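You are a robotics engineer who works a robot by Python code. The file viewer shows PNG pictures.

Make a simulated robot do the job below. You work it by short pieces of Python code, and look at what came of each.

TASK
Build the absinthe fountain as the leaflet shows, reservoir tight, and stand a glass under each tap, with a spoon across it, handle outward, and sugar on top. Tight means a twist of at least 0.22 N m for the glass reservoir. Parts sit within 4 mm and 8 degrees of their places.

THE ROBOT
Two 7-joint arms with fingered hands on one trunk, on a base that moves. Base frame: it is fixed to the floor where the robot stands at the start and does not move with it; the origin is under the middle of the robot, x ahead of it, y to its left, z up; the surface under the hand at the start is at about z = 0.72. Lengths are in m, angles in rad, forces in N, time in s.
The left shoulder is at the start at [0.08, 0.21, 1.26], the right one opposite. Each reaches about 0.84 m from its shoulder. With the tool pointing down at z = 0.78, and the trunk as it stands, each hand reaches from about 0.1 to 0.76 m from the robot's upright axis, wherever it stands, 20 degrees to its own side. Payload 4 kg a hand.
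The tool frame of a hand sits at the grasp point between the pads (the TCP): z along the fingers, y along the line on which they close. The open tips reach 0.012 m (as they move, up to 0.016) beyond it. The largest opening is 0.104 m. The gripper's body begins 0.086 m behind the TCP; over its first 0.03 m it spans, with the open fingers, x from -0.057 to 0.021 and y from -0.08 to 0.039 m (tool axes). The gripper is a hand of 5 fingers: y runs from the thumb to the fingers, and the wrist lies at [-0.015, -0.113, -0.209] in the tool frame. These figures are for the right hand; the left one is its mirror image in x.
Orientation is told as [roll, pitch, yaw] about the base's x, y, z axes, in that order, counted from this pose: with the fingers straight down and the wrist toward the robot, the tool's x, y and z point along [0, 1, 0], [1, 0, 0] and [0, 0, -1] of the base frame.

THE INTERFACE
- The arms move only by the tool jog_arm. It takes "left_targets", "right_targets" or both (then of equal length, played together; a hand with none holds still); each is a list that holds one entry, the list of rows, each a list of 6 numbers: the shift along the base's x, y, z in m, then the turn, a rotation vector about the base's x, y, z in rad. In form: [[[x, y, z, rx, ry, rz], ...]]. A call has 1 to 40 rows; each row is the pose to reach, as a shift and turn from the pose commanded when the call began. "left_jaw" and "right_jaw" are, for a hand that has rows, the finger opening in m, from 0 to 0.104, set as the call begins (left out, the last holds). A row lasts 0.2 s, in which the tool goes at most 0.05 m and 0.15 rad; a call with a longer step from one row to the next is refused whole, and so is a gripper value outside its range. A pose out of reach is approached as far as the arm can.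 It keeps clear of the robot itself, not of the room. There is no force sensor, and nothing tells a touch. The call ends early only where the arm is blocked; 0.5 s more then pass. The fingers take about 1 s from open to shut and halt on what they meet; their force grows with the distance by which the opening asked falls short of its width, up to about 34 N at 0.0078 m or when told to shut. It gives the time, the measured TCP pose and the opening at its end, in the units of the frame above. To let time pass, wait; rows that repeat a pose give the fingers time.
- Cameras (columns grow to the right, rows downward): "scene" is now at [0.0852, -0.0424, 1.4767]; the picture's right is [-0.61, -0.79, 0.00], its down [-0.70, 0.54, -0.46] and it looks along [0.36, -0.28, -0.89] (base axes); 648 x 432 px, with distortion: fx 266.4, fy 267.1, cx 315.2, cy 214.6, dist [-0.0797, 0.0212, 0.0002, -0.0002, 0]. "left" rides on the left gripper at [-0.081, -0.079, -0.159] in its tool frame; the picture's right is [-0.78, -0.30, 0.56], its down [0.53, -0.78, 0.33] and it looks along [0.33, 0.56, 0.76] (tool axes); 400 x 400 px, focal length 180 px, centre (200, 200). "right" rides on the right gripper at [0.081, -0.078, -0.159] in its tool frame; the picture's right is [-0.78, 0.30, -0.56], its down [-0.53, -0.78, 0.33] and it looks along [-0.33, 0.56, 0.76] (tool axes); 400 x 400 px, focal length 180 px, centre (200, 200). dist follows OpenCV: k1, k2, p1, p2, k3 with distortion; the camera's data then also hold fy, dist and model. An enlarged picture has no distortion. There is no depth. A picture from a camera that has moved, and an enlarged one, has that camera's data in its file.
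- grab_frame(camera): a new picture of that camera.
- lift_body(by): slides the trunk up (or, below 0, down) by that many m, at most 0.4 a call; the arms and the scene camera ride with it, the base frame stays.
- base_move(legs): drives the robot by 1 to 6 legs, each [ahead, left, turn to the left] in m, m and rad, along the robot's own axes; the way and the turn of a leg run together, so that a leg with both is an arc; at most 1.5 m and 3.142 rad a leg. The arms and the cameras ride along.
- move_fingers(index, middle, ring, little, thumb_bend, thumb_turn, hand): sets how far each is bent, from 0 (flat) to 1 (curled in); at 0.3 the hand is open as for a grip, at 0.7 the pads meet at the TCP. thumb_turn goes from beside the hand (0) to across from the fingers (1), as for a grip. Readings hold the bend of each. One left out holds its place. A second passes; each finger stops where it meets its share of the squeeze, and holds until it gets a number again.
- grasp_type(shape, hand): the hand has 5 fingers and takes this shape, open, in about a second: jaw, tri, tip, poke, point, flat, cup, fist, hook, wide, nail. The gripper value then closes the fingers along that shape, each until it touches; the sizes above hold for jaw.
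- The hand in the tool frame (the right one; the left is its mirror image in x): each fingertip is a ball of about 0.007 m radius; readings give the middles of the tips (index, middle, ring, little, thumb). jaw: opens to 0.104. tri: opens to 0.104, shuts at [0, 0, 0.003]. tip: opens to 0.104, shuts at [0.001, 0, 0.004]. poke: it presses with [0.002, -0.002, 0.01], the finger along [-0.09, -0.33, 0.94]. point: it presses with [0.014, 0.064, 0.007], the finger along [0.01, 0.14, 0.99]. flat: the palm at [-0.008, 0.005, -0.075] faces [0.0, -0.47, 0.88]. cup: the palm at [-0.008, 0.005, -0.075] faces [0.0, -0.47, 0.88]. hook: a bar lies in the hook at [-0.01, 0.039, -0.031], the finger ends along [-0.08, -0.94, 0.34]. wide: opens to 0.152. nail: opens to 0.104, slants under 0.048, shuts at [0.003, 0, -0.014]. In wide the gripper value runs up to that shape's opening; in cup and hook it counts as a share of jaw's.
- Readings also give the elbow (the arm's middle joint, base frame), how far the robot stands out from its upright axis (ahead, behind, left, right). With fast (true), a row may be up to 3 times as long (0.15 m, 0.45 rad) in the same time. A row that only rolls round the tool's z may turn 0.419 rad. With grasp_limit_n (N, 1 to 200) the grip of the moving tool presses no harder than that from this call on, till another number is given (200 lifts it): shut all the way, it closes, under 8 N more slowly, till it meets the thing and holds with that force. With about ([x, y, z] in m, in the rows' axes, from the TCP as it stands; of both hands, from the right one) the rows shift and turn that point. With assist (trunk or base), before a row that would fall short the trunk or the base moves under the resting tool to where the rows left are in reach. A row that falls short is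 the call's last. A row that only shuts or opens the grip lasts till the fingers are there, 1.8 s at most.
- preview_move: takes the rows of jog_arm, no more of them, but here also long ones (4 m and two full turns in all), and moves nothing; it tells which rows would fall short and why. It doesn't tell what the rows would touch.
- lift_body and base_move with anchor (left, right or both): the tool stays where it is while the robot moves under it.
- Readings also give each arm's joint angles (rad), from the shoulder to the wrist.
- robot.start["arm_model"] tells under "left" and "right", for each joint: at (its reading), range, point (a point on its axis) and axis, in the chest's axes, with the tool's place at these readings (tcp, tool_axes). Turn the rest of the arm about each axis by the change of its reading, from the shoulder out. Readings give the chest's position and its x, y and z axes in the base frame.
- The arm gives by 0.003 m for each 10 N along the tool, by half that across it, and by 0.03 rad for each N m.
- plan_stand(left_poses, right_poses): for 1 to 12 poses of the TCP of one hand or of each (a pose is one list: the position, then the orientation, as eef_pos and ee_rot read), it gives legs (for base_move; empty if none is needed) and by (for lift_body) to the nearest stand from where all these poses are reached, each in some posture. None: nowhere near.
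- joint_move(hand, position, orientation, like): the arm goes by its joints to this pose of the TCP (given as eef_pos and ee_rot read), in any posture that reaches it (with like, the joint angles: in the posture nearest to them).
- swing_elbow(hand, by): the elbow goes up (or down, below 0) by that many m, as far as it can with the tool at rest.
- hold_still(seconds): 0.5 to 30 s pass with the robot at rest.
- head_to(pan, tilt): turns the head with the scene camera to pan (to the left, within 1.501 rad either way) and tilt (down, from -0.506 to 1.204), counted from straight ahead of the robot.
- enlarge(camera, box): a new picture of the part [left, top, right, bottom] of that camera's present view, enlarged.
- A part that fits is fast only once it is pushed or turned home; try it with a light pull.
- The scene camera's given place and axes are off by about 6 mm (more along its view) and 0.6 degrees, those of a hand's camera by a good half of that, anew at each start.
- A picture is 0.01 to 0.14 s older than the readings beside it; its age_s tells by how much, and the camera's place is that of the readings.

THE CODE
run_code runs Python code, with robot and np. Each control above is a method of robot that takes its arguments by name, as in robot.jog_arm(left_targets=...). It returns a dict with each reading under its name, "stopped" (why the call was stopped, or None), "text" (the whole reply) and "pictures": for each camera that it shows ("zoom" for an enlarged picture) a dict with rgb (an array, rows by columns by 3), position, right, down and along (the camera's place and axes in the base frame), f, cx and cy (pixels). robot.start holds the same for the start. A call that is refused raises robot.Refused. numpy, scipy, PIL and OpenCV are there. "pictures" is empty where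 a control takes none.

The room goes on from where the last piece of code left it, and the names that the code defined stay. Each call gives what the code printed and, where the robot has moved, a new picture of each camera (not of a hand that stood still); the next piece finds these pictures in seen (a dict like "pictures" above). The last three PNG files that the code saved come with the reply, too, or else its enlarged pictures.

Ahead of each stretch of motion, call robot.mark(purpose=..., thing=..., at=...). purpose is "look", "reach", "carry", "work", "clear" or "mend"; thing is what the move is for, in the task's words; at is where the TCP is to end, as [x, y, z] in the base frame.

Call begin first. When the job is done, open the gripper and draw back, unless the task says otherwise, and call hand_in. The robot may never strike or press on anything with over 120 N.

Request:
begin()

```text
The code runs in /workdir/runs/start0.
t: 0.0
left_eef_pos: [0.4205, -0.0817, 1.0295]
left_ee_rot: [0.0, 0.001, 0.001]
left_width: 0.104
left_shape: jaw
left_bend: [0.3, 0.3, 0.3, 0.3, 0.3, 0.97]
left_fingertips: [[-0.0068, 0.0586, 0.0036], [0.0115, 0.0591, 0.0031], [0.0287, 0.0603, 0.0004], [0.0428, 0.0575, -0.0192], [-0.0001, -0.0588, 0.0027]]
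left_joint angles: [-0.742, 0.649, -0.188, 1.74, -0.412, -1.93, 0.681]
left_elbow: [0.2041, 0.1032, 1.0085]
right_eef_pos: [0.3034, -0.3532, 0.9808]
right_ee_rot: [-0.002, 0.002, 0.001]
right_width: 0.1037
right_shape: jaw
right_bend: [0.3, 0.3, 0.3, 0.3, 0.3, 0.97]
right_fingertips: [[0.0057, 0.0575, 0.0027], [-0.0109, 0.0594, 0.0042], [-0.0278, 0.0586, 0.0], [-0.0429, 0.0573, -0.0195], [-0.0001, -0.0589, 0.0032]]
right_joint angles: [-0.161, 0.154, 1.189, 2.32, 0.447, -1.988, -0.782]
right_elbow: [0.1157, -0.186, 0.9633]
trunk travel left (down, up): [-0.635, 0.205]
robot x, y, heading: [-0.0024, 0.002, -0.001]
stands out: [0.496, 0.27, 0.3, 0.418]
chest position: [0.0018, -0.0017, 1.2597]
chest axes: [[1.0, 0.0, -0.0017], [0.0, 1.0, 0.001], [0.0017, -0.001, 1.0]]
head pan, tilt: [-0.661, 1.089]
at 0 s; pictures: scene, right, left
```

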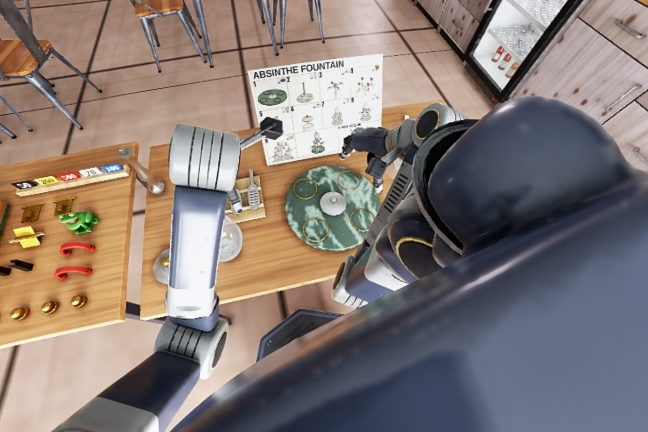

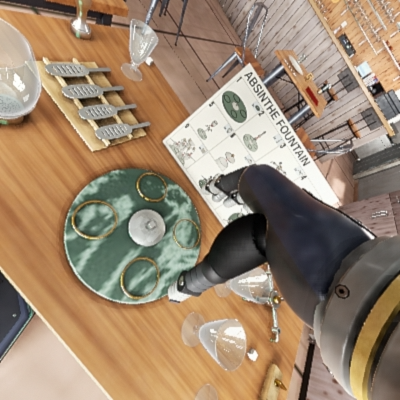

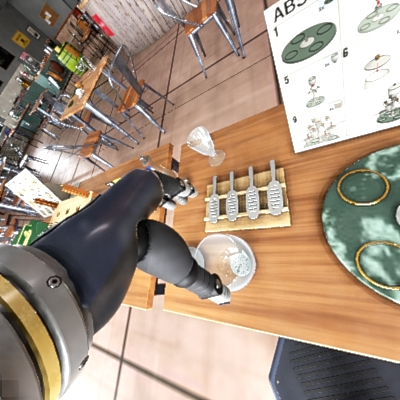

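```python
print(robot.start.keys())
for k,v in robot.start.items():
    if k not in('pictures','text'): print(k,v)
for c,p in robot.start['pictures'].items():
    print(c,{k:v for k,v in p.items() if k!='rgb'})
r=robot.enlarge(camera='scene',box=[240,45,400,175])
print(r['text'])
print({k:v for k,v in r['pictures']['zoom'].items() if k!='rgb'}, r['pictures']['zoom']['rgb'].shape)
```

```text
dict_keys(['stopped', 'text', 't', 'left_eef_pos', 'left_ee_rot', 'left_width', 'left_shape', 'left_bend', 'left_fingertips', 'left_joint angles', 'left_elbow', 'right_eef_pos', 'right_ee_rot', 'right_width', 'right_shape', 'right_bend', 'right_fingertips', 'right_joint angles', 'right_elbow', 'trunk travel left (down, up)', 'robot x, y, heading', 'stands out', 'chest position', 'chest axes', 'head pan, tilt', 'pictures', 'arm_model'])
stopped None
t 0.0
left_eef_pos [0.4205, -0.0817, 1.0295]
left_ee_rot [0.0, 0.001, 0.001]
left_width 0.104
left_shape jaw
left_bend [0.3, 0.3, 0.3, 0.3, 0.3, 0.97]
left_fingertips [[-0.0068, 0.0586, 0.0036], [0.0115, 0.0591, 0.0031], [0.0287, 0.0603, 0.0004], [0.0428, 0.0575, -0.0192], [-0.0001, -0.0588, 0.0027]]
left_joint angles [-0.742, 0.649, -0.188, 1.74, -0.412, -1.93, 0.681]
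left_elbow [0.2041, 0.1032, 1.0085]
right_eef_pos [0.3034, -0.3532, 0.9808]
right_ee_rot [-0.002, 0.002, 0.001]
right_width 0.1037
right_shape jaw
right_bend [0.3, 0.3, 0.3, 0.3, 0.3, 0.97]
right_fingertips [[0.0057, 0.0575, 0.0027], [-0.0109, 0.0594, 0.0042], [-0.0278, 0.0586, 0.0], [-0.0429, 0.0573, -0.0195], [-0.0001, -0.0589, 0.0032]]
right_joint angles [-0.161, 0.154, 1.189, 2.32, 0.447, -1.988, -0.782]
right_elbow [0.1157, -0.186, 0.9633]
trunk travel left (down, up) [-0.635, 0.205]
robot x, y, heading [-0.0024, 0.002, -0.001]
stands out [0.496, 0.27, 0.3, 0.418]
chest position [0.0018, -0.0017, 1.2597]
chest axes [[1.0, 0.0, -0.0017], [0.0, 1.0, 0.001], [0.0017, -0.001, 1.0]]
head pan, tilt [-0.661, 1.089]
arm_model {'left': {'at': [-0.74124, 0.64909, -0.18919, 1.74027, -0.4126, -1.93086, 0.68015], 'range': [[-1.8675, 1.8675], [-1.15192, 2.16421], [-2.56563, 2.56563], [0.03491, 2.56563], [-2.86234, 2.86234], [-2.00713, 2.00713], [-3.00197, 3.00197]], 'point': [[0.0777, 0.2113, 0.07], [0.0778, 0.2113, 0.0], [0.1181, 0.1745, -0.0716], [0.203, 0.1019, -0.2505], [0.2279, 0.0558, -0.1677], [0.3029, -0.0641, -0.0206], [0.3451, -0.0642, -0.0764]], 'axis': [[-0.0017, 0.001, 1.0], [-0.6752, -0.7376, -0.0004], [-0.4472, 0.4089, 0.7955], [-0.7735, -0.6234, -0.1143], [-0.3673, 0.5879, -0.7207], [-0.5014, -0.7778, -0.379], [-0.6037, 0.0008, 0.7972]], 'slides': [False, False, False, False, False, False, False], 'tcp': [0.4168, -0.0794, -0.2296], 'tool_axes': [[0.0, 1.0, -0.001], [1.0, 0.0, 0.0024], [0.0024, -0.001, -1.0]]}, 'right': {'at': [-0.16127, 0.15341, 1.18822, 2.31989, 0.4475, -1.9888, -0.78191], 'range': [[-1.8675, 1.8675], [-1.15192, 2.16421], [-2.56563, 2.56563], [0.03491, 2.56563], [-2.86234, 2.86234], [-2.00713, 2.00713], [-3.00197, 3.00197]], 'point': [[0.0777, -0.2087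, 0.0704], [0.0778, -0.2087, 0.0004], [0.0916, -0.2066, -0.0885], [0.1133, -0.1846, -0.2971], [0.1302, -0.235, -0.2147], [0.1856, -0.3662, -0.0687], [0.2279, -0.3663, -0.1245]], 'axis': [[0.0017, -0.001, -1.0], [0.1605, -0.987, 0.0013], [0.1525, 0.0235, -0.988], [-0.8447, -0.5158, -0.1426], [0.2718, -0.6431, 0.7159], [-0.562, -0.71, -0.4244], [0.6036, -0.0013, -0.7973]], 'slides': [False, False, False, False, False, False, False], 'tcp': [0.2996, -0.3515, -0.2777], 'tool_axes': [[0.0003, 1.0, -0.0014], [1.0, -0.0003, 0.0023], [0.0023, -0.0014, -1.0]]}}
scene {'position': array([ 0.0852, -0.0424,  1.4767]), 'right': array([-6.139e-01, -7.894e-01,  3.000e-04]), 'down': array([-0.7001,  0.5443, -0.4622]), 'along': array([ 0.3647, -0.2839, -0.8868]), 'f': 266.4, 'cx': 315.2, 'cy': 214.6, 'fy': 267.1, 'dist': array([-0.0797,  0.0212,  0.0002, -0.0002,  0.    ]), 'model': 'radial', 'age_s': 0.089}
right {'position': array([ 0.2232, -0.2732,  1.1393]), 'right': array([ 0.297 , -0.7769,  0.5551]), 'down': array([-0.7773, -0.5344, -0.3321]), 'along': array([ 0.5546, -0.3328, -0.7627]), 'f': 179.8, 'cx': 200.0, 'cy': 200.0, 'age_s': 0.082}
left {'position': array([ 0.3416, -0.1627,  1.1868]), 'right': array([-0.2955, -0.7755, -0.5581]), 'down': array([-0.7779,  0.5344, -0.3307]), 'along': array([ 0.5546,  0.3364, -0.7611]), 'f': 179.8, 'cx': 200.0, 'cy': 200.0, 'age_s': 0.11}
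3.20 times; it has an f, cx and cy of its own
{'position': array([ 0.0852, -0.0424,  1.4767]), 'right': array([-6.139e-01, -7.894e-01,  3.000e-04]), 'down': array([-0.7001,  0.5443, -0.4622]), 'along': array([ 0.3647, -0.2839, -0.8868]), 'f': 853.3, 'cx': 307.5, 'cy': 563.1, 'age_s': 0.089} (436, 648, 3)
at 0 s; pictures: 002_zoom.png
```

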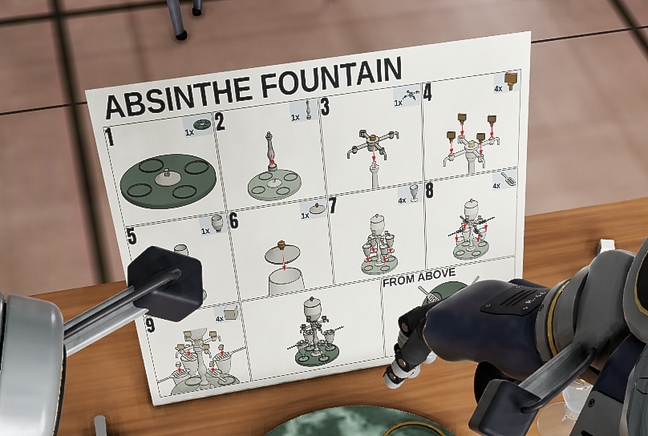

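```python
from PIL import Image
import cv2
def zoom(cam,box,name=None):
    r=robot.enlarge(camera=cam,box=box); p=r['pictures']['zoom']
    if name: Image.fromarray(p['rgb']).save(name)
    return p
z=zoom('scene',[280,68,335,120],'a.png')
z=zoom('scene',[325,62,385,112],'b.png')
z=zoom('scene',[310,90,385,150],'c.png')
```

```text
at 0 s; pictures: a.png, b.png, c.png
```

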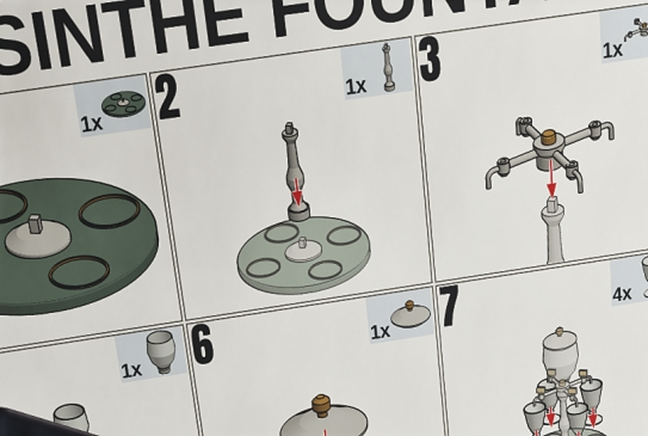

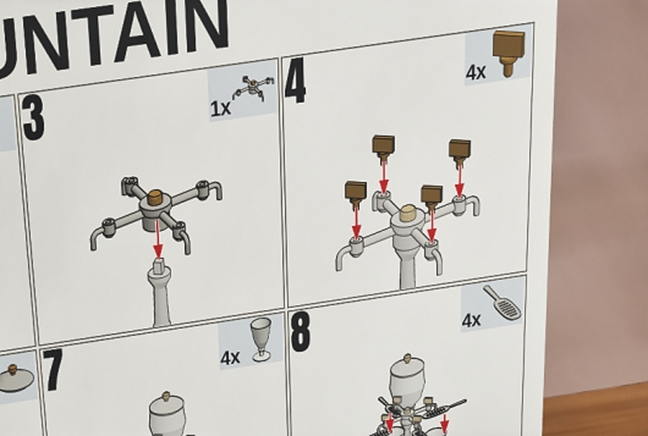

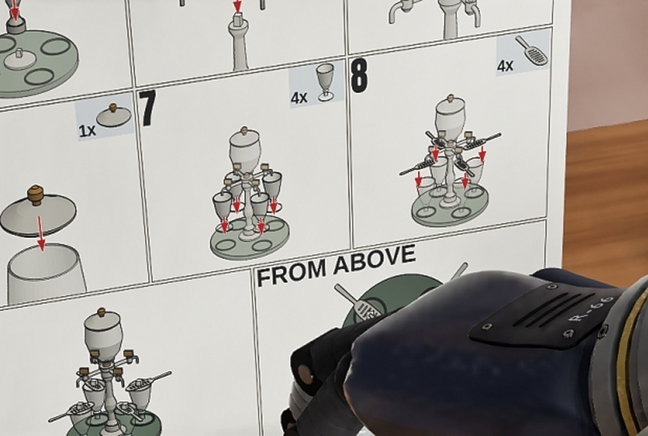

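```python
z=zoom('left',[265,0,400,150],'a.png')
z=zoom('right',[160,60,340,240],'b.png')
z=zoom('right',[150,240,350,400],'c.png')
```

```text
at 0 s; pictures: a.png, b.png, c.png
```

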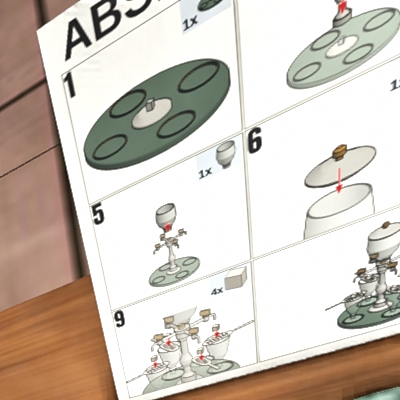

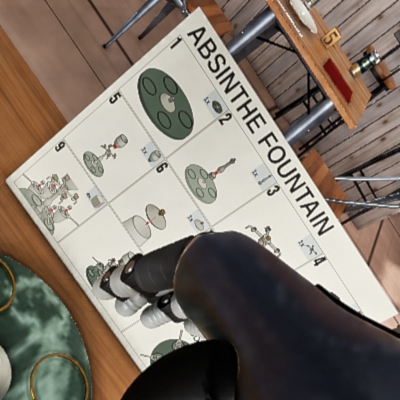

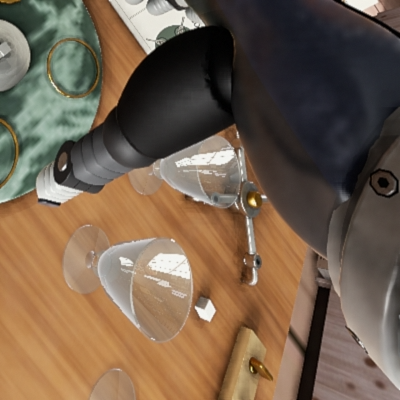

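```python
src = r'''
import numpy as np, cv2
from PIL import Image, ImageDraw
from scipy.spatial.transform import Rotation as Rot
np.set_printoptions(precision=4,suppress=True,linewidth=160)
def proj(p,X):
    X=np.asarray(X,float); d=X-p['position']
    x=d@p['right']; y=d@p['down']; z=d@p['along']
    x=x/z;y=y/z
    if p.get('dist') is not None:
        k1,k2,p1,p2,k3=p['dist']; r2=x*x+y*y
        s=1+k1*r2+k2*r2**2+k3*r2**3
        x,y=x*s+2*p1*x*y+p2*(r2+2*x*x), y*s+p1*(r2+2*y*y)+2*p2*x*y
    return np.stack([p['f']*x+p['cx'],p.get('fy',p['f'])*y+p['cy']],-1)
def ray(p,uv):
    x=(uv[0]-p['cx'])/p['f']; y=(uv[1]-p['cy'])/p.get('fy',p['f'])
    if p.get('dist') is not None:
        q=cv2.undistortPoints(np.array([[[x,y]]],float),np.eye(3),np.array(p['dist'],float))[0,0]; x,y=q
    d=x*p['right']+y*p['down']+p['along']
    return d/np.linalg.norm(d)
def onz(p,uv,z):
    d=ray(p,uv); return p['position']+d*(z-p['position'][2])/d[2]
def tri(obs):
    A=np.zeros((3,3));b=np.zeros(3)
    for p,uv in obs:
        d=ray(p,uv);M=np.eye(3)-np.outer(d,d);A+=M;b+=M@p['position']
    X=np.linalg.solve(A,b)
    res=[np.linalg.norm(np.cross(X-p['position'],ray(p,uv))) for p,uv in obs]
    return X,np.array(res)
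def topview(p,z,xr,yr,res=0.001,grid=0.05):
    xs=np.arange(xr[1],xr[0],-res); ys=np.arange(yr[1],yr[0],-res)
    X,Y=np.meshgrid(xs,ys,indexing='ij')
    P=np.stack([X,Y,np.full_like(X,z)],-1)
    uv=proj(p,P).astype(np.float32)
    ok=((P-p['position'])@p['along'])>0.02
    im=cv2.remap(p['rgb'],uv[...,0],uv[...,1],cv2.INTER_CUBIC); im[~ok]=0
    if grid:
        for x in np.arange(np.ceil(xr[0]/grid)*grid,xr[1],grid):
            r=int(round((xr[1]-x)/res)); 
            for y in np.arange(np.ceil(yr[0]/grid)*grid,yr[1],grid):
                c=int(round((yr[1]-y)/res)); cv2.drawMarker(im,(c,r),(0,0,255),cv2.MARKER_CROSS,5,1)
            cv2.putText(im,'%.2f'%x,(0,r),0,0.35,(255,0,0),1)
        for y in np.arange(np.ceil(yr[0]/grid)*grid,yr[1],grid):
            c=int(round((yr[1]-y)/res)); cv2.putText(im,'%.2f'%y,(c-15,10),0,0.35,(255,0,0),1)
    return im
def save(im,name): Image.fromarray(im).save(name)
'''
open('helpers.py','w').write(src); exec(src)
P0=robot.start['pictures']
save(topview(P0['scene'],0.72,(0.0,0.8),(-0.8,0.4),0.0012,0.1),'a.png')
save(topview(P0['right'],0.72,(0.0,0.8),(-0.9,0.3),0.0012,0.1),'b.png')
save(topview(P0['left'],0.72,(0.0,0.8),(-0.8,0.4),0.0012,0.1),'c.png')
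```

```text
at 0 s; pictures: a.png, b.png, c.png
```

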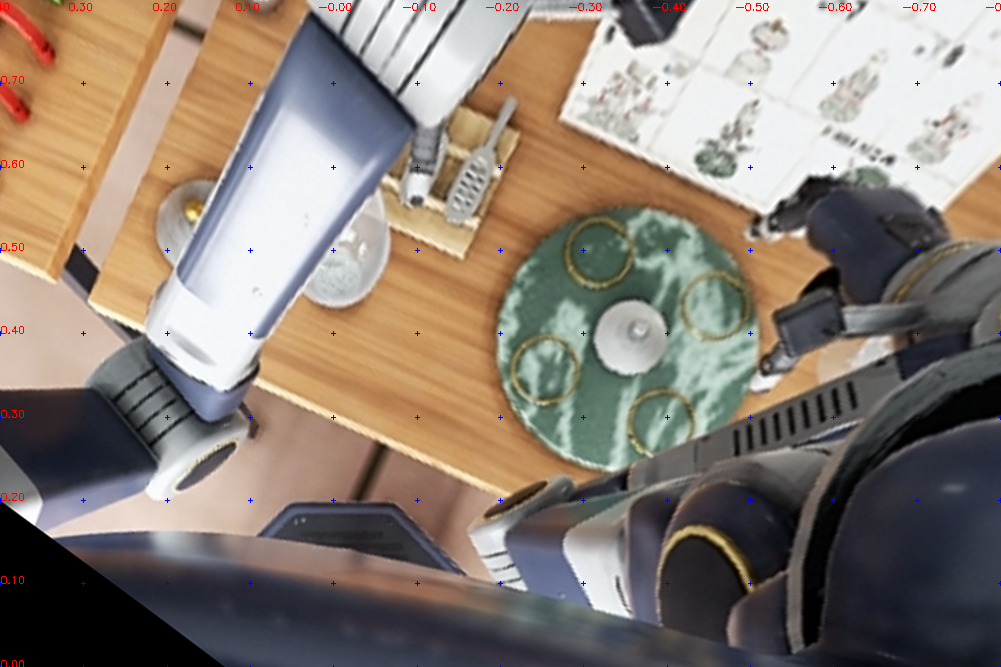

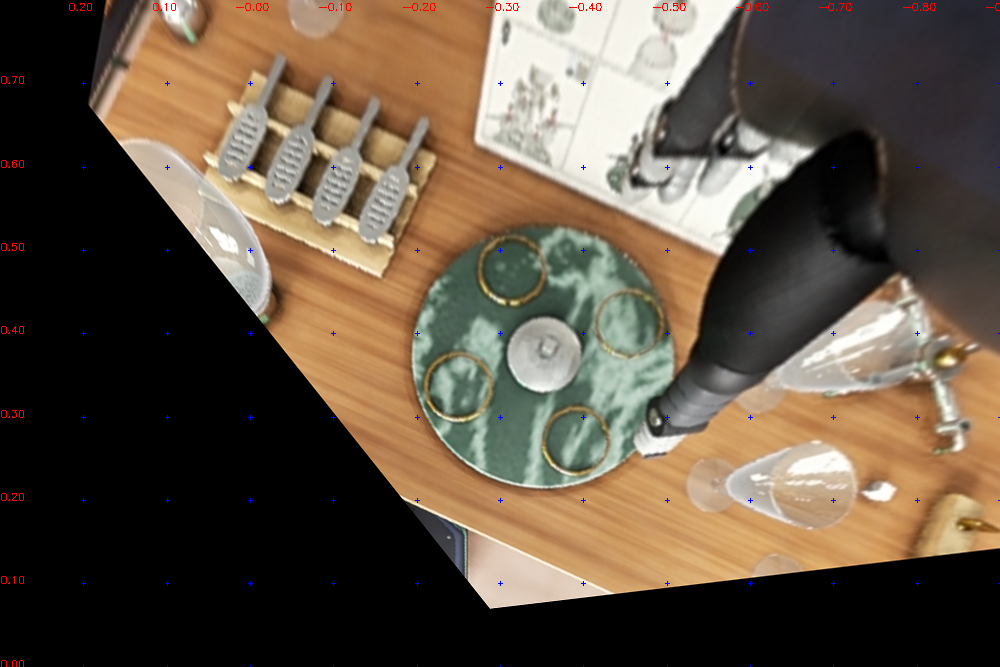

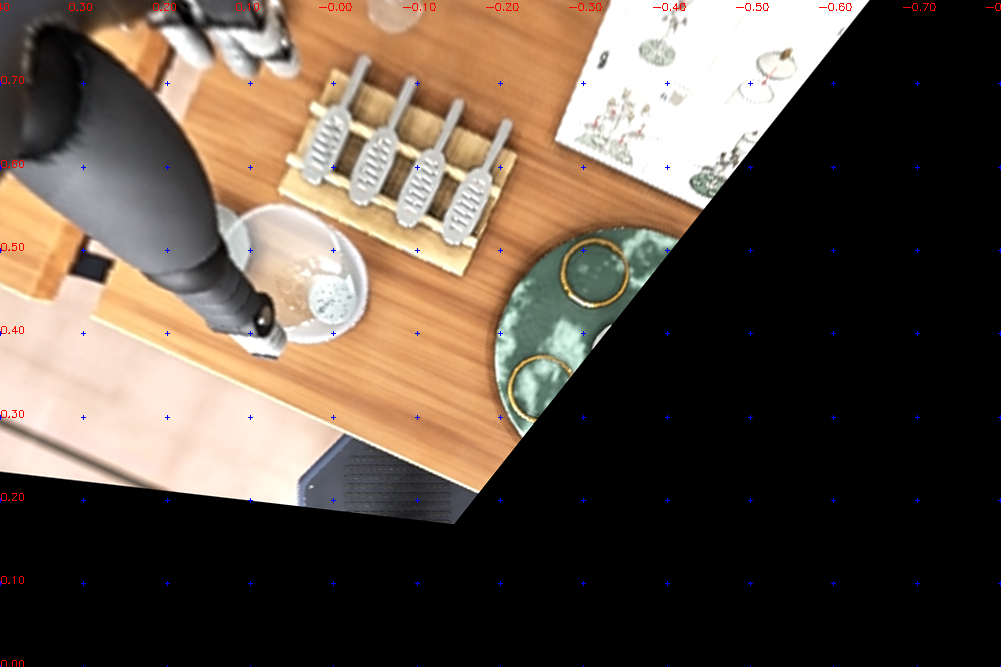

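```python
z=zoom('scene',[100,130,260,300],'a.png')
z=zoom('right',[40,0,180,100],'b.png')
z=zoom('scene',[305,180,360,230],'c.png')
```

```text
at 0 s; pictures: a.png, b.png, c.png
```

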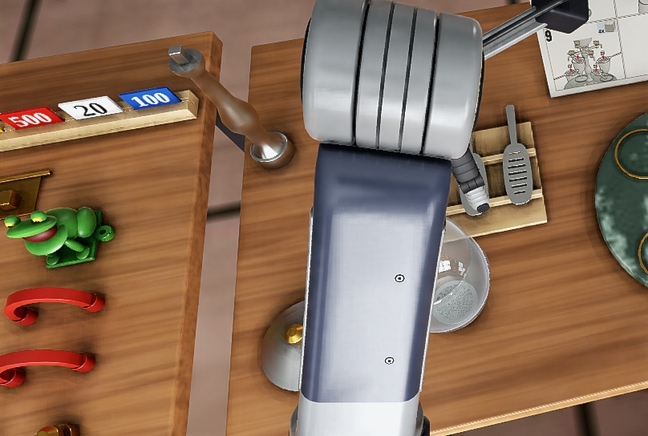

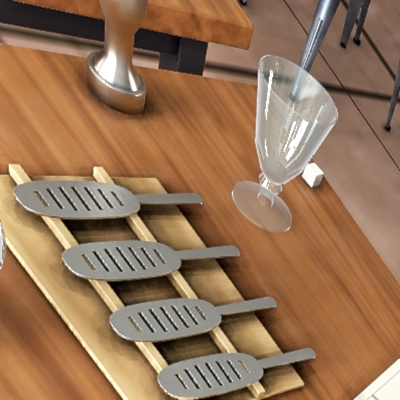

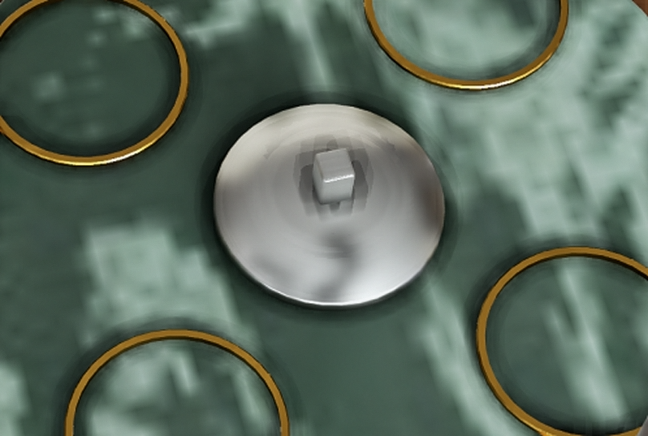

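```python
src2 = r'''
from scipy.optimize import least_squares
AM=robot.start['arm_model']
R0=np.array([[0,1,0],[1,0,0],[0,0,-1.]]).T
def rpy2R(rpy): return Rot.from_euler('xyz',rpy).as_matrix()@R0
def R2rpy(R): return Rot.from_matrix(R@R0.T).as_euler('xyz')
def fk_chest(hand,q,full=False):
    m=AM[hand]; R=np.eye(3); t=np.zeros(3); pts=[];axs=[]
    for i in range(7):
        a=np.array(m['axis'][i]); a=a/np.linalg.norm(a); p=np.array(m['point'][i])
        pts.append(R@p+t); axs.append(R@a)
        th=q[i]-m['at'][i]; K=np.array([[0,-a[2],a[1]],[a[2],0,-a[0]],[-a[1],a[0],0]])
        Ri=np.eye(3)+np.sin(th)*K+(1-np.cos(th))*K@K
        t=R@(p-Ri@p)+t; R=R@Ri
    P=R@np.array(m['tcp'])+t; Rt=R@np.array(m['tool_axes']).T
    return (P,Rt,np.array(pts),np.array(axs)) if full else (P,Rt)
S={'last':robot.start}
def upd(r):
    if 'left_eef_pos' in r: S['last']=r
    return r
def chest():
    r=S['last']; return np.array(r['chest position']),np.array(r['chest axes']).T
def fk(hand,q,ch=None):
    c,Rc=ch or chest(); P,R,pts,axs=fk_chest(hand,q,True); return c+Rc@P,Rc@R,c+pts@Rc.T
def ik(hand,P,R,q0,ch=None,iters=80,wc=0.02):
    c,Rc=ch or chest(); Pc=Rc.T@(np.asarray(P)-c); Rt=Rc.T@R
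    lo,hi=np.array(AM[hand]['range']).T; q=np.clip(np.array(q0,float),lo+.02,hi-.02)
    for it in range(iters):
        p,r,pts,axs=fk_chest(hand,q,True)
        e=np.r_[Pc-p,0.25*Rot.from_matrix(Rt@r.T).as_rotvec()]
        J=np.vstack([np.cross(axs,p-pts).T,0.25*axs.T])
        free=np.ones(7,bool)
        for k in range(3):
            Jf=J*free; Jp=Jf.T@np.linalg.inv(Jf@Jf.T+1e-4*np.eye(6))
            x=(q-(lo+hi)/2)/((hi-lo)/2)
            g=-(x**5)*free*(0.15 if it<iters-10 else 0)
            dq=Jp@e+(np.eye(7)-Jp@Jf)@g
            bad=((q+dq>hi-.02)&(q>hi-.025))|((q+dq<lo+.02)&(q<lo+.025))
            if not (bad&free).any(): break
            free&=~bad
        n=np.abs(dq).max()
        if n>0.3: dq*=0.3/n
        q=np.clip(q+dq,lo+.02,hi-.02)
        if np.linalg.norm(e)<2e-4 and n<2e-3: break
    p,r=fk_chest(hand,q)
    return q,np.linalg.norm(p-Pc),np.linalg.norm(Rot.from_matrix(Rt@r.T).as_rotvec())
def pose(hand,r=None):
    r=r or S['last']; return np.array(r[hand+'_eef_pos']),rpy2R(r[hand+'_ee_rot'])
def qof(hand): return np.array(S['last'][hand+'_joint angles'])
'''
open('kin.py','w').write(src2); exec(src2)
for h in('left','right'):
    P,R,pts=fk(h,qof(h)); print(P,R2rpy(R),pose(h)[0]); print(pts)
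ps,pr,pl=P0['scene'],P0['right'],P0['left']
print('leaflet bottom left',tri([(ps,(267.5,165)),(pr,(163,140)),(pl,(296,153))]))
print('leaflet top left',tri([(ps,(247.5,71)),(pr,(248,63)),(pl,(264,10))]))
print('rack corner',tri([(ps,(266,217)),(pr,(92,152)),(pl,(291,225))]))
print('peg',tri([(ps,(333,199.5)),(pr,(148,227))]))
for z in (0.1,0.2,0.3): print(z,onz(ps,(300,310),z),onz(ps,(260,340),z),onz(ps,(343,315),z),onz(pl,(278,337),z),onz(pl,(272,375),z))
```

```text
[ 0.4182 -0.0812  1.0292] [-0.0014 -0.0003  0.0001] [ 0.4205 -0.0817  1.0295]
[[ 0.0796  0.2095  1.3298]
 [ 0.0796  0.2096  1.2598]
 [ 0.1197  0.1728  1.1881]
 [ 0.2043  0.1004  1.0089]
 [ 0.2294  0.0542  1.0916]
 [ 0.3047 -0.0658  1.2385]
 [ 0.3468 -0.0659  1.1826]]
[ 0.301  -0.3533  0.9813] [-0.0009 -0.0015 -0.002 ] [ 0.3034 -0.3532  0.9808]
[[ 0.0796 -0.2105  1.3298]
 [ 0.0796 -0.2104  1.2598]
 [ 0.0933 -0.2082  1.1708]
 [ 0.1148 -0.186   0.9622]
 [ 0.1317 -0.2365  1.0446]
 [ 0.1871 -0.3679  1.1904]
 [ 0.2294 -0.3681  1.1345]]
leaflet bottom left (array([ 0.6381, -0.2688,  0.7237]), array([0.0136, 0.0048, 0.0092]))
leaflet top left (array([ 0.8063, -0.3418,  0.9692]), array([0.0068, 0.0056, 0.0065]))
rack corner (array([ 0.4726, -0.1556,  0.7223]), array([0.011 , 0.0071, 0.0043]))
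peg (array([ 0.3647, -0.3397,  0.7837]), array([0.0124, 0.0124]))
0.1 [ 0.2779 -0.0973  0.1   ] [0.2829 0.1361 0.1   ] [ 0.1287 -0.25    0.1   ] [0.1976 0.1898 0.1   ] [0.0747 0.2915 0.1   ]
0.2 [ 0.2639 -0.0934  0.2   ] [0.2685 0.1231 0.2   ] [ 0.1255 -0.235   0.2   ] [0.2108 0.1574 0.2   ] [0.0992 0.2497 0.2   ]
0.3 [ 0.2499 -0.0894  0.3   ] [0.2541 0.1102 0.3   ] [ 0.1224 -0.2199  0.3   ] [0.2241 0.125  0.3   ] [0.1238 0.2079 0.3   ]
at 0 s; pictures: none, as the robot has not moved
```

```python
import time, pickle
src3=r'''
def zoom(cam,box,name=None):
    r=robot.enlarge(camera=cam,box=[int(round(b)) for b in box]); p=r['pictures']['zoom']; p['cam']=cam
    if name: save(p['rgb'],name)
    return p
def mosaic(cam,k=3,box=None):
    """sharp pinhole picture, k times the camera's own size"""
    base=robot.grab_frame(camera=cam); p0=base['pictures'][cam]
    H,W=p0['rgb'].shape[:2]
    box=box or [0,0,W,H]
    tw,th=W/k,H/k
    nx=int(np.ceil((box[2]-box[0]-tw)/(tw*0.9)))+1; ny=int(np.ceil((box[3]-box[1]-th)/(th*0.9)))+1
    tiles=[]
    for y in np.linspace(box[1],box[3]-th,max(ny,1)):
        for x in np.linspace(box[0],box[2]-tw,max(nx,1)):
            tiles.append(zoom(cam,[x,y,x+tw,y+th]))
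    f=p0['f']*k
    ext=[]
    for t in tiles:
        h,w=t['rgb'].shape[:2]
        ext.append([(0-t['cx'])/t['f'],(0-t['cy'])/t['f'],(w-t['cx'])/t['f'],(h-t['cy'])/t['f']])
    ext=np.array(ext); x0,y0=ext[:,0].min(),ext[:,1].min(); x1,y1=ext[:,2].max(),ext[:,3].max()
    cx,cy=round(-x0*f),round(-y0*f); w,h=int((x1-x0)*f),int((y1-y0)*f)
    acc=np.zeros((h,w,3),np.float32); ws=np.zeros((h,w),np.float32)
    for t in tiles:
        s=f/t['f']; th_,tw_=t['rgb'].shape[:2]
        M=np.array([[s,0,cx-s*t['cx']],[0,s,cy-s*t['cy']]])
        wy=np.minimum(np.arange(th_)+1,np.arange(th_)[::-1]+1); wx=np.minimum(np.arange(tw_)+1,np.arange(tw_)[::-1]+1)
        wt=(np.minimum.outer(wy,wx).astype(np.float32))**2
        wt=cv2.warpAffine(wt,M,(w,h)); im=cv2.warpAffine(t['rgb'],M,(w,h),flags=cv2.INTER_CUBIC,borderMode=cv2.BORDER_REPLICATE)
        acc+=im*wt[...,None]; ws+=wt
    out={k_:v for k_,v in tiles[0].items() if k_!='rgb'}
    out.update(rgb=np.clip(acc/np.maximum(ws,1e-6)[...,None],0,255).astype(np.uint8),f=f,cx=cx,cy=cy,cam=cam)
    out['rd']={k_:v for k_,v in S['last'].items() if k_ not in('pictures','text','arm_model')}
    return out
V={}
def snap(tag,cams=('scene','left','right'),k=3):
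    for c in cams: V[tag+'_'+c]=mosaic(c,k)
'''
open('cams.py','w').write(src3); exec(src3)
t0=time.time(); snap('s0'); print(time.time()-t0)
for c in('scene','left','right'):
    m=V['s0_'+c]; print(m['rgb'].shape,m['f'],m['cx'],m['cy']); save(m['rgb'],c+'.png')
```

```text
47.659833669662476
(1403, 2102, 3) 799.1999999999999 1021 698
(1199, 1199, 3) 539.4000000000001 600 600
(1199, 1199, 3) 539.4000000000001 600 600
at 0 s; pictures: left.png, right.png
```

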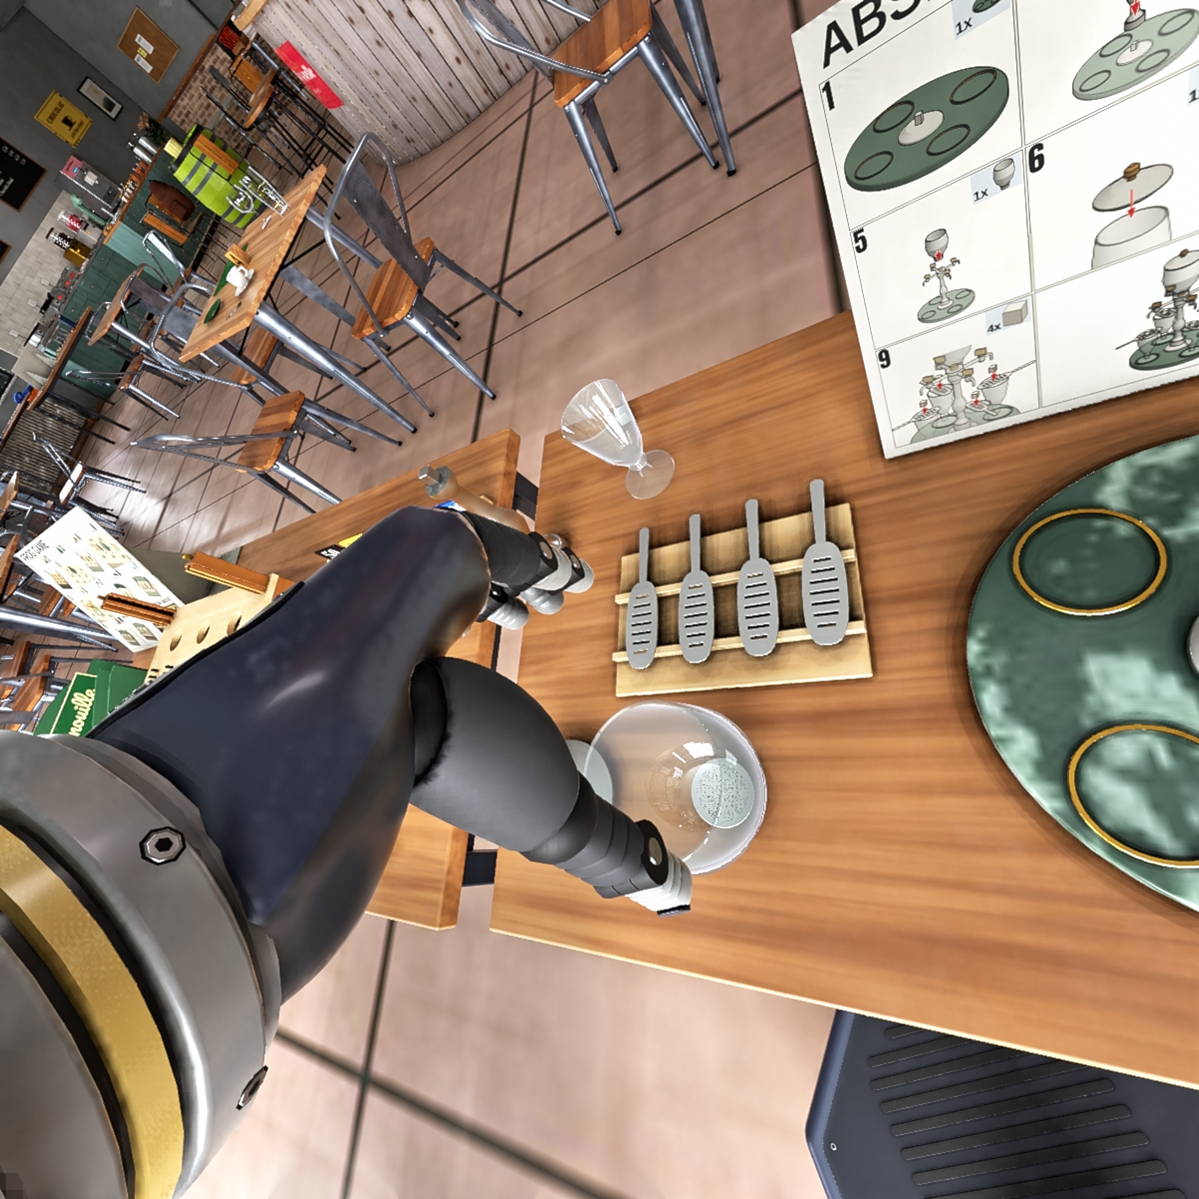

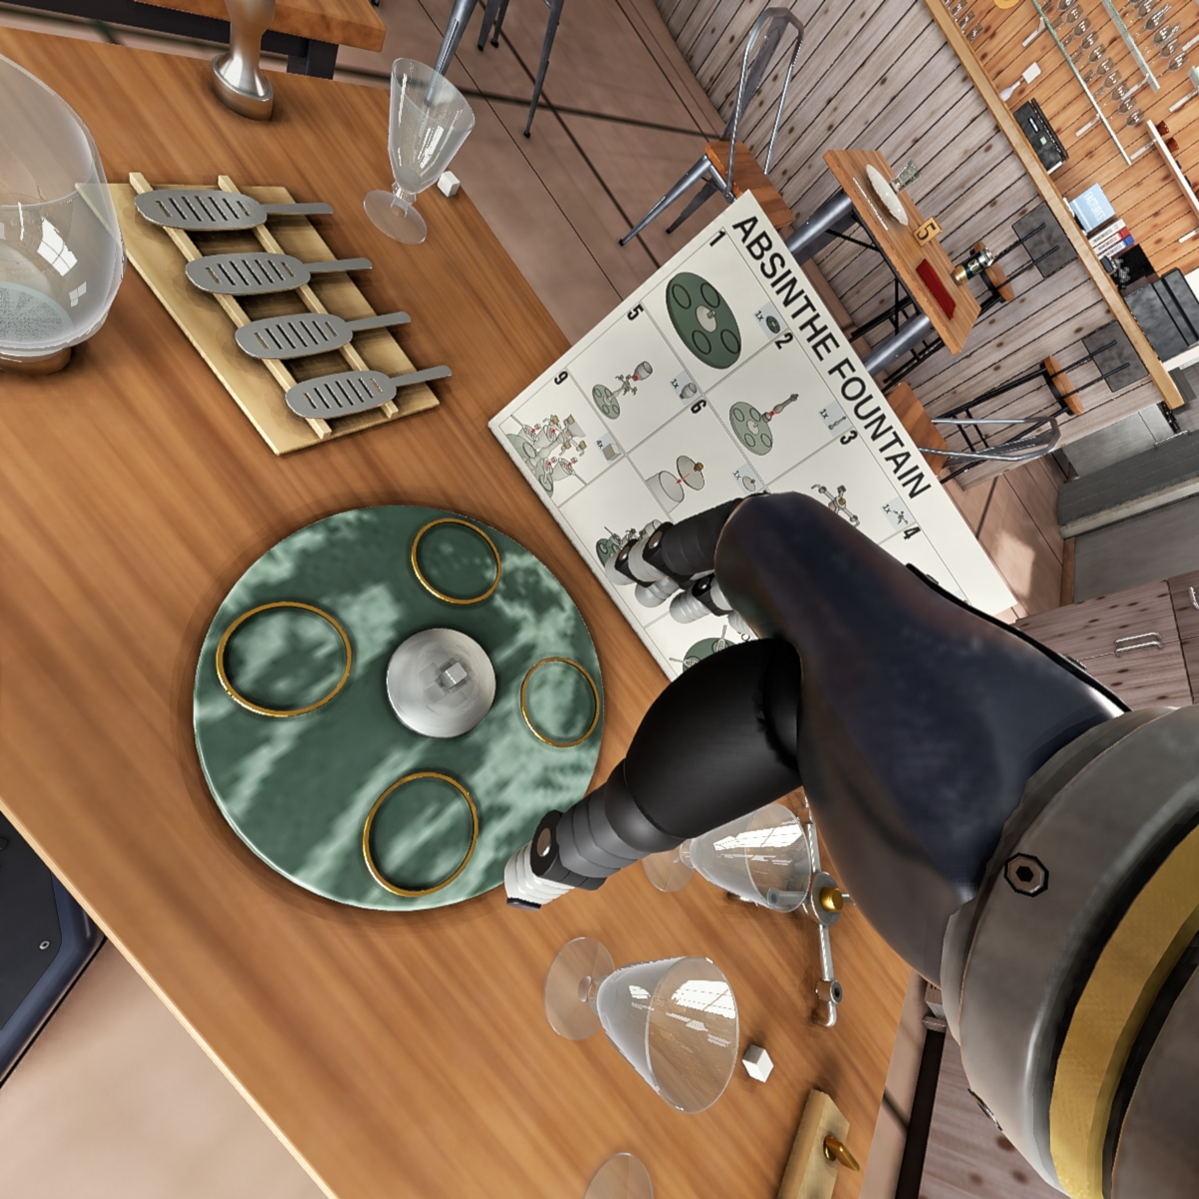

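```python
robot.mark(purpose='reach',thing='stand square in front of the fountain base',at=[0.285,-0.385,1.03])
r=upd(robot.base_move(legs=[[-0.0325,-0.146,-0.43]])); print(r['text'])
robot.mark(purpose='look',thing='parts on the table',at=list(r['left_eef_pos']))
r=upd(robot.head_to(pan=0.0,tilt=1.0)); print(r['text'])
```

```text
t: 2.3
left_eef_pos: [0.2858, -0.3856, 1.0295]
left_ee_rot: [0.002, 0.002, -0.437]
left_width: 0.104
left_shape: jaw
left_bend: [0.3, 0.3, 0.3, 0.3, 0.3, 0.97]
left_fingertips: [[-0.0068, 0.0586, 0.0036], [0.0115, 0.0591, 0.0031], [0.0287, 0.0603, 0.0004], [0.0428, 0.0575, -0.0192], [-0.0001, -0.0588, 0.0027]]
left_joint angles: [-0.742, 0.651, -0.188, 1.738, -0.412, -1.934, 0.679]
left_elbow: [0.1673, -0.1308, 1.0086]
right_eef_pos: [0.0644, -0.5837, 0.9811]
right_ee_rot: [0.003, 0.001, -0.435]
right_width: 0.1037
right_shape: jaw
right_bend: [0.3, 0.3, 0.3, 0.3, 0.3, 0.97]
right_fingertips: [[0.0057, 0.0575, 0.0027], [-0.0109, 0.0594, 0.0042], [-0.0278, 0.0586, 0.0], [-0.0429, 0.0573, -0.0195], [-0.0001, -0.0589, 0.0032]]
right_joint angles: [-0.157, 0.159, 1.187, 2.318, 0.443, -1.993, -0.785]
right_elbow: [-0.0364, -0.3523, 0.9627]
trunk travel left (down, up): [-0.635, 0.205]
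robot x, y, heading: [-0.0602, -0.1327, -0.43]
stands out: [0.497, 0.27, 0.3, 0.419]
chest position: [-0.0607, -0.1362, 1.261]
chest axes: [[0.9072, -0.4207, -0.0017], [0.4207, 0.9072, 0.0011], [0.0011, -0.0017, 1.0]]
head pan, tilt: [-0.661, 1.089]
t: 3.7
left_eef_pos: [0.2858, -0.3854, 1.0295]
left_ee_rot: [0.002, 0.002, -0.437]
left_width: 0.104
left_shape: jaw
left_bend: [0.3, 0.3, 0.3, 0.3, 0.3, 0.97]
left_fingertips: [[-0.0068, 0.0586, 0.0036], [0.0115, 0.0591, 0.0031], [0.0287, 0.0603, 0.0004], [0.0428, 0.0575, -0.0192], [-0.0001, -0.0588, 0.0027]]
left_joint angles: [-0.742, 0.651, -0.188, 1.738, -0.412, -1.934, 0.679]
left_elbow: [0.1673, -0.1308, 1.0086]
right_eef_pos: [0.0644, -0.5836, 0.9811]
right_ee_rot: [0.003, 0.001, -0.435]
right_width: 0.1037
right_shape: jaw
right_bend: [0.3, 0.3, 0.3, 0.3, 0.3, 0.97]
right_fingertips: [[0.0057, 0.0575, 0.0027], [-0.0109, 0.0594, 0.0042], [-0.0278, 0.0586, 0.0], [-0.0429, 0.0573, -0.0195], [-0.0001, -0.0589, 0.0032]]
right_joint angles: [-0.157, 0.159, 1.187, 2.318, 0.443, -1.993, -0.785]
right_elbow: [-0.0364, -0.3523, 0.9627]
trunk travel left (down, up): [-0.635, 0.205]
robot x, y, heading: [-0.0601, -0.1326, -0.43]
stands out: [0.496, 0.27, 0.3, 0.419]
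chest position: [-0.0606, -0.136, 1.261]
chest axes: [[0.9072, -0.4207, -0.0017], [0.4207, 0.9072, 0.001], [0.0011, -0.0016, 1.0]]
head pan, tilt: [0.0, 1.002]
at 4 s; pictures: scene, right, left
```

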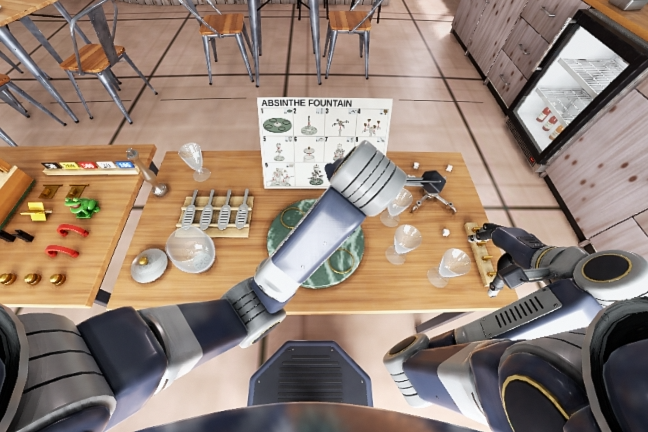

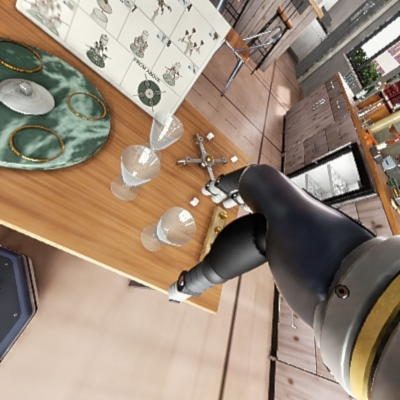

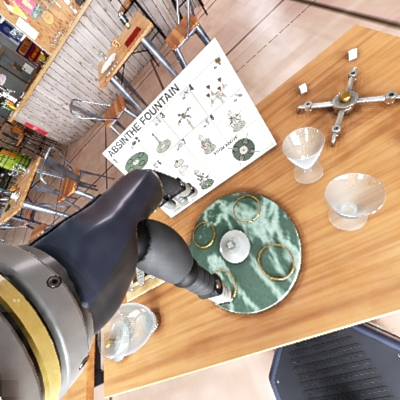

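```python
snap('s1')
for c in('scene','left','right'):
    m=V['s1_'+c]; print(m['rgb'].shape,m['f'],m['cx'],m['cy'])
save(V['s1_scene']['rgb'][350:1100,330:1750],'a.png'); save(V['s1_left']['rgb'],'b.png'); save(V['s1_right']['rgb'][:950,:850],'c.png')
```

```text
(1403, 2102, 3) 799.1999999999999 1021 698
(1199, 1199, 3) 539.4000000000001 600 600
(1199, 1199, 3) 539.4000000000001 600 600
at 4 s; pictures: a.png, b.png, c.png
```

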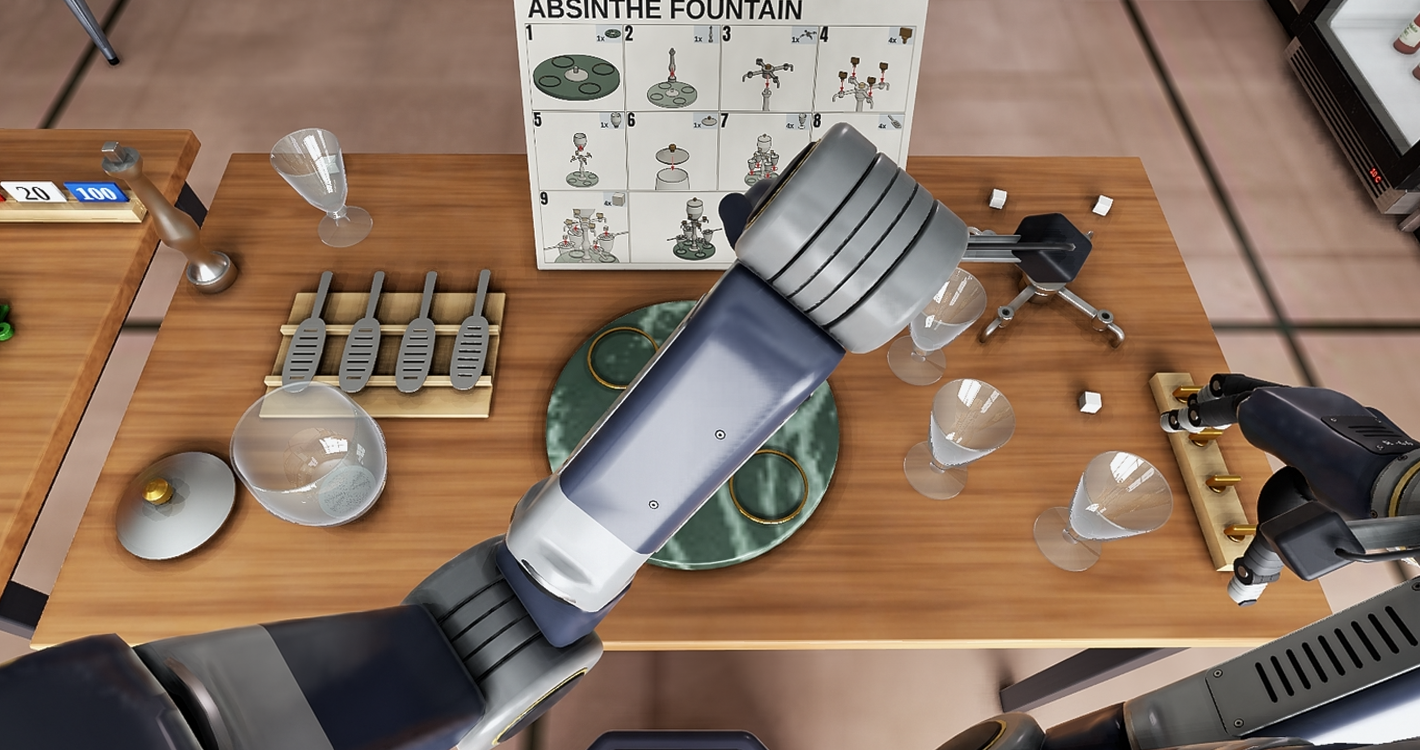

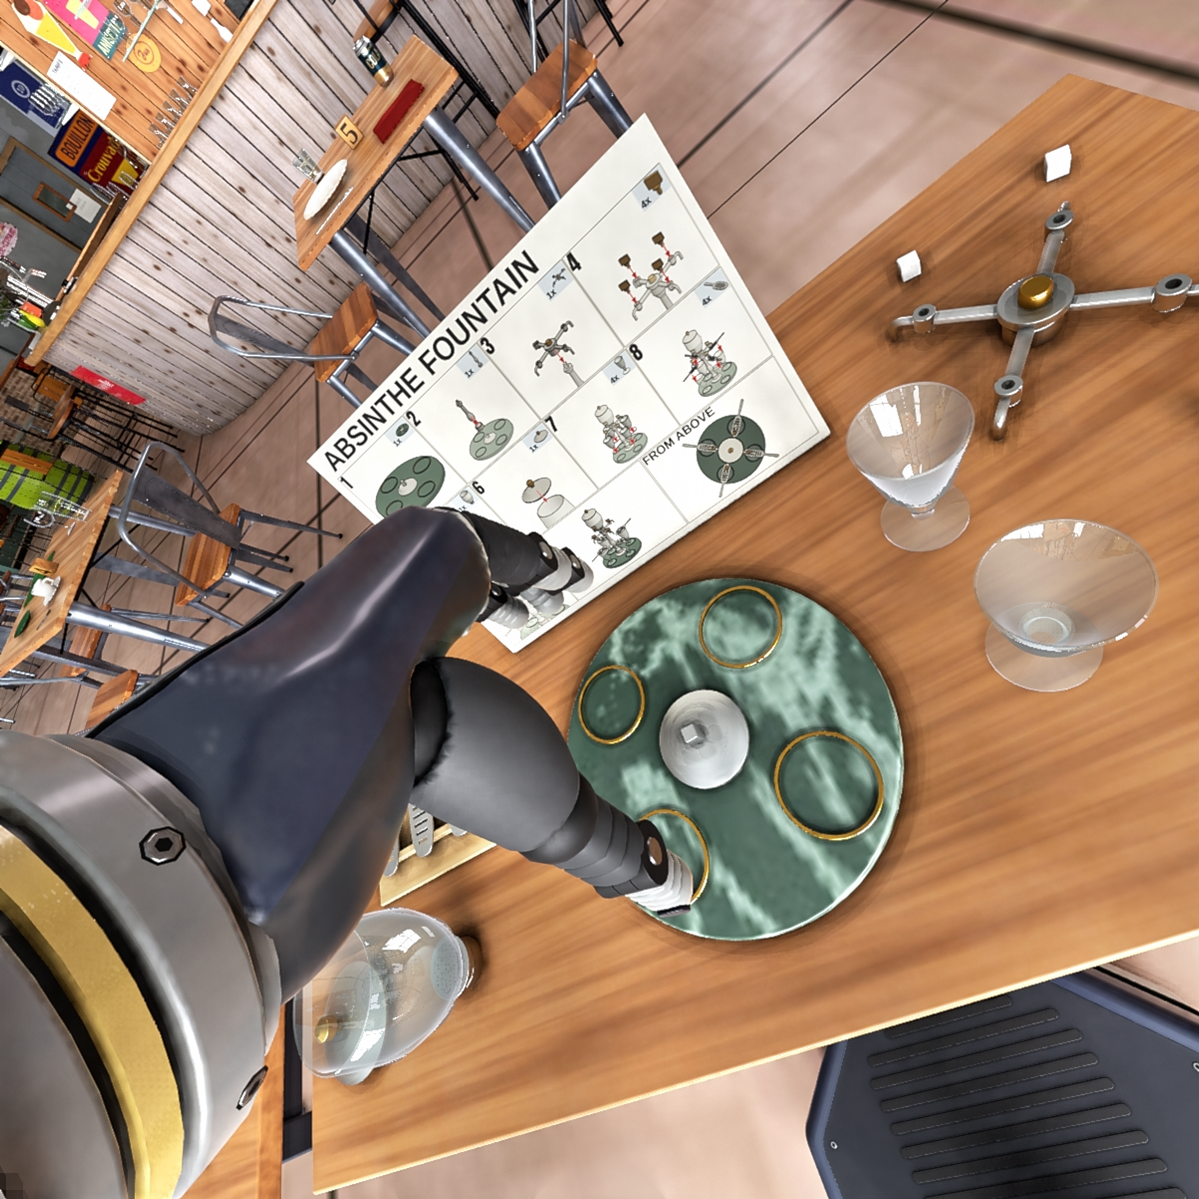

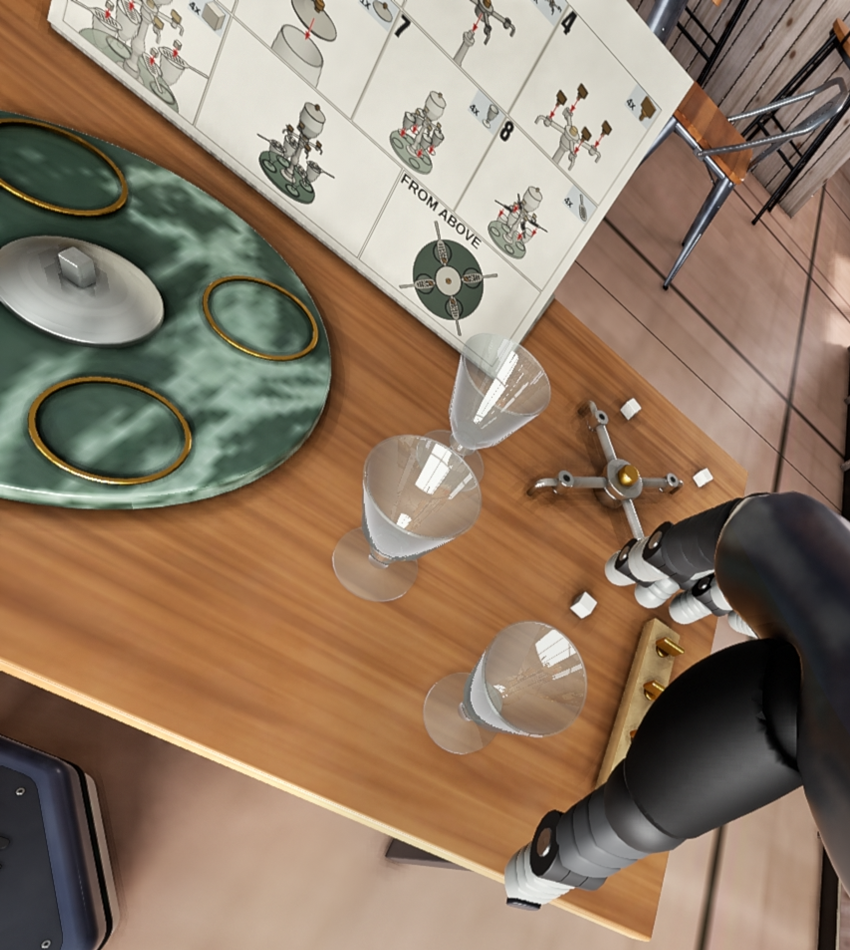

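```python
def rectify_panel(p,quad,W=600,H=600):
    M=cv2.getPerspectiveTransform(np.float32(quad),np.float32([[0,0],[W,0],[W,H],[0,H]]))
    return cv2.warpPerspective(p['rgb'],M,(W,H),flags=cv2.INTER_CUBIC)
a=zoom('right',[115,45,185,115]); b=zoom('right',[160,15,226,81]); c=zoom('right',[65,10,135,80]); d=zoom('left',[190,55,256,121])
save(np.hstack([cv2.resize(x['rgb'],None,fx=1.6,fy=1.6,interpolation=cv2.INTER_CUBIC) for x in (a,b)]),'a.png')
save(np.hstack([cv2.resize(x['rgb'],None,fx=1.6,fy=1.6,interpolation=cv2.INTER_CUBIC) for x in (c,d)]),'b.png')
e=zoom('scene',[255,130,336,192]); save(cv2.resize(e['rgb'],None,fx=1.8,fy=1.8,interpolation=cv2.INTER_CUBIC),'c.png')
```

```text
at 4 s; pictures: a.png, b.png, c.png
```

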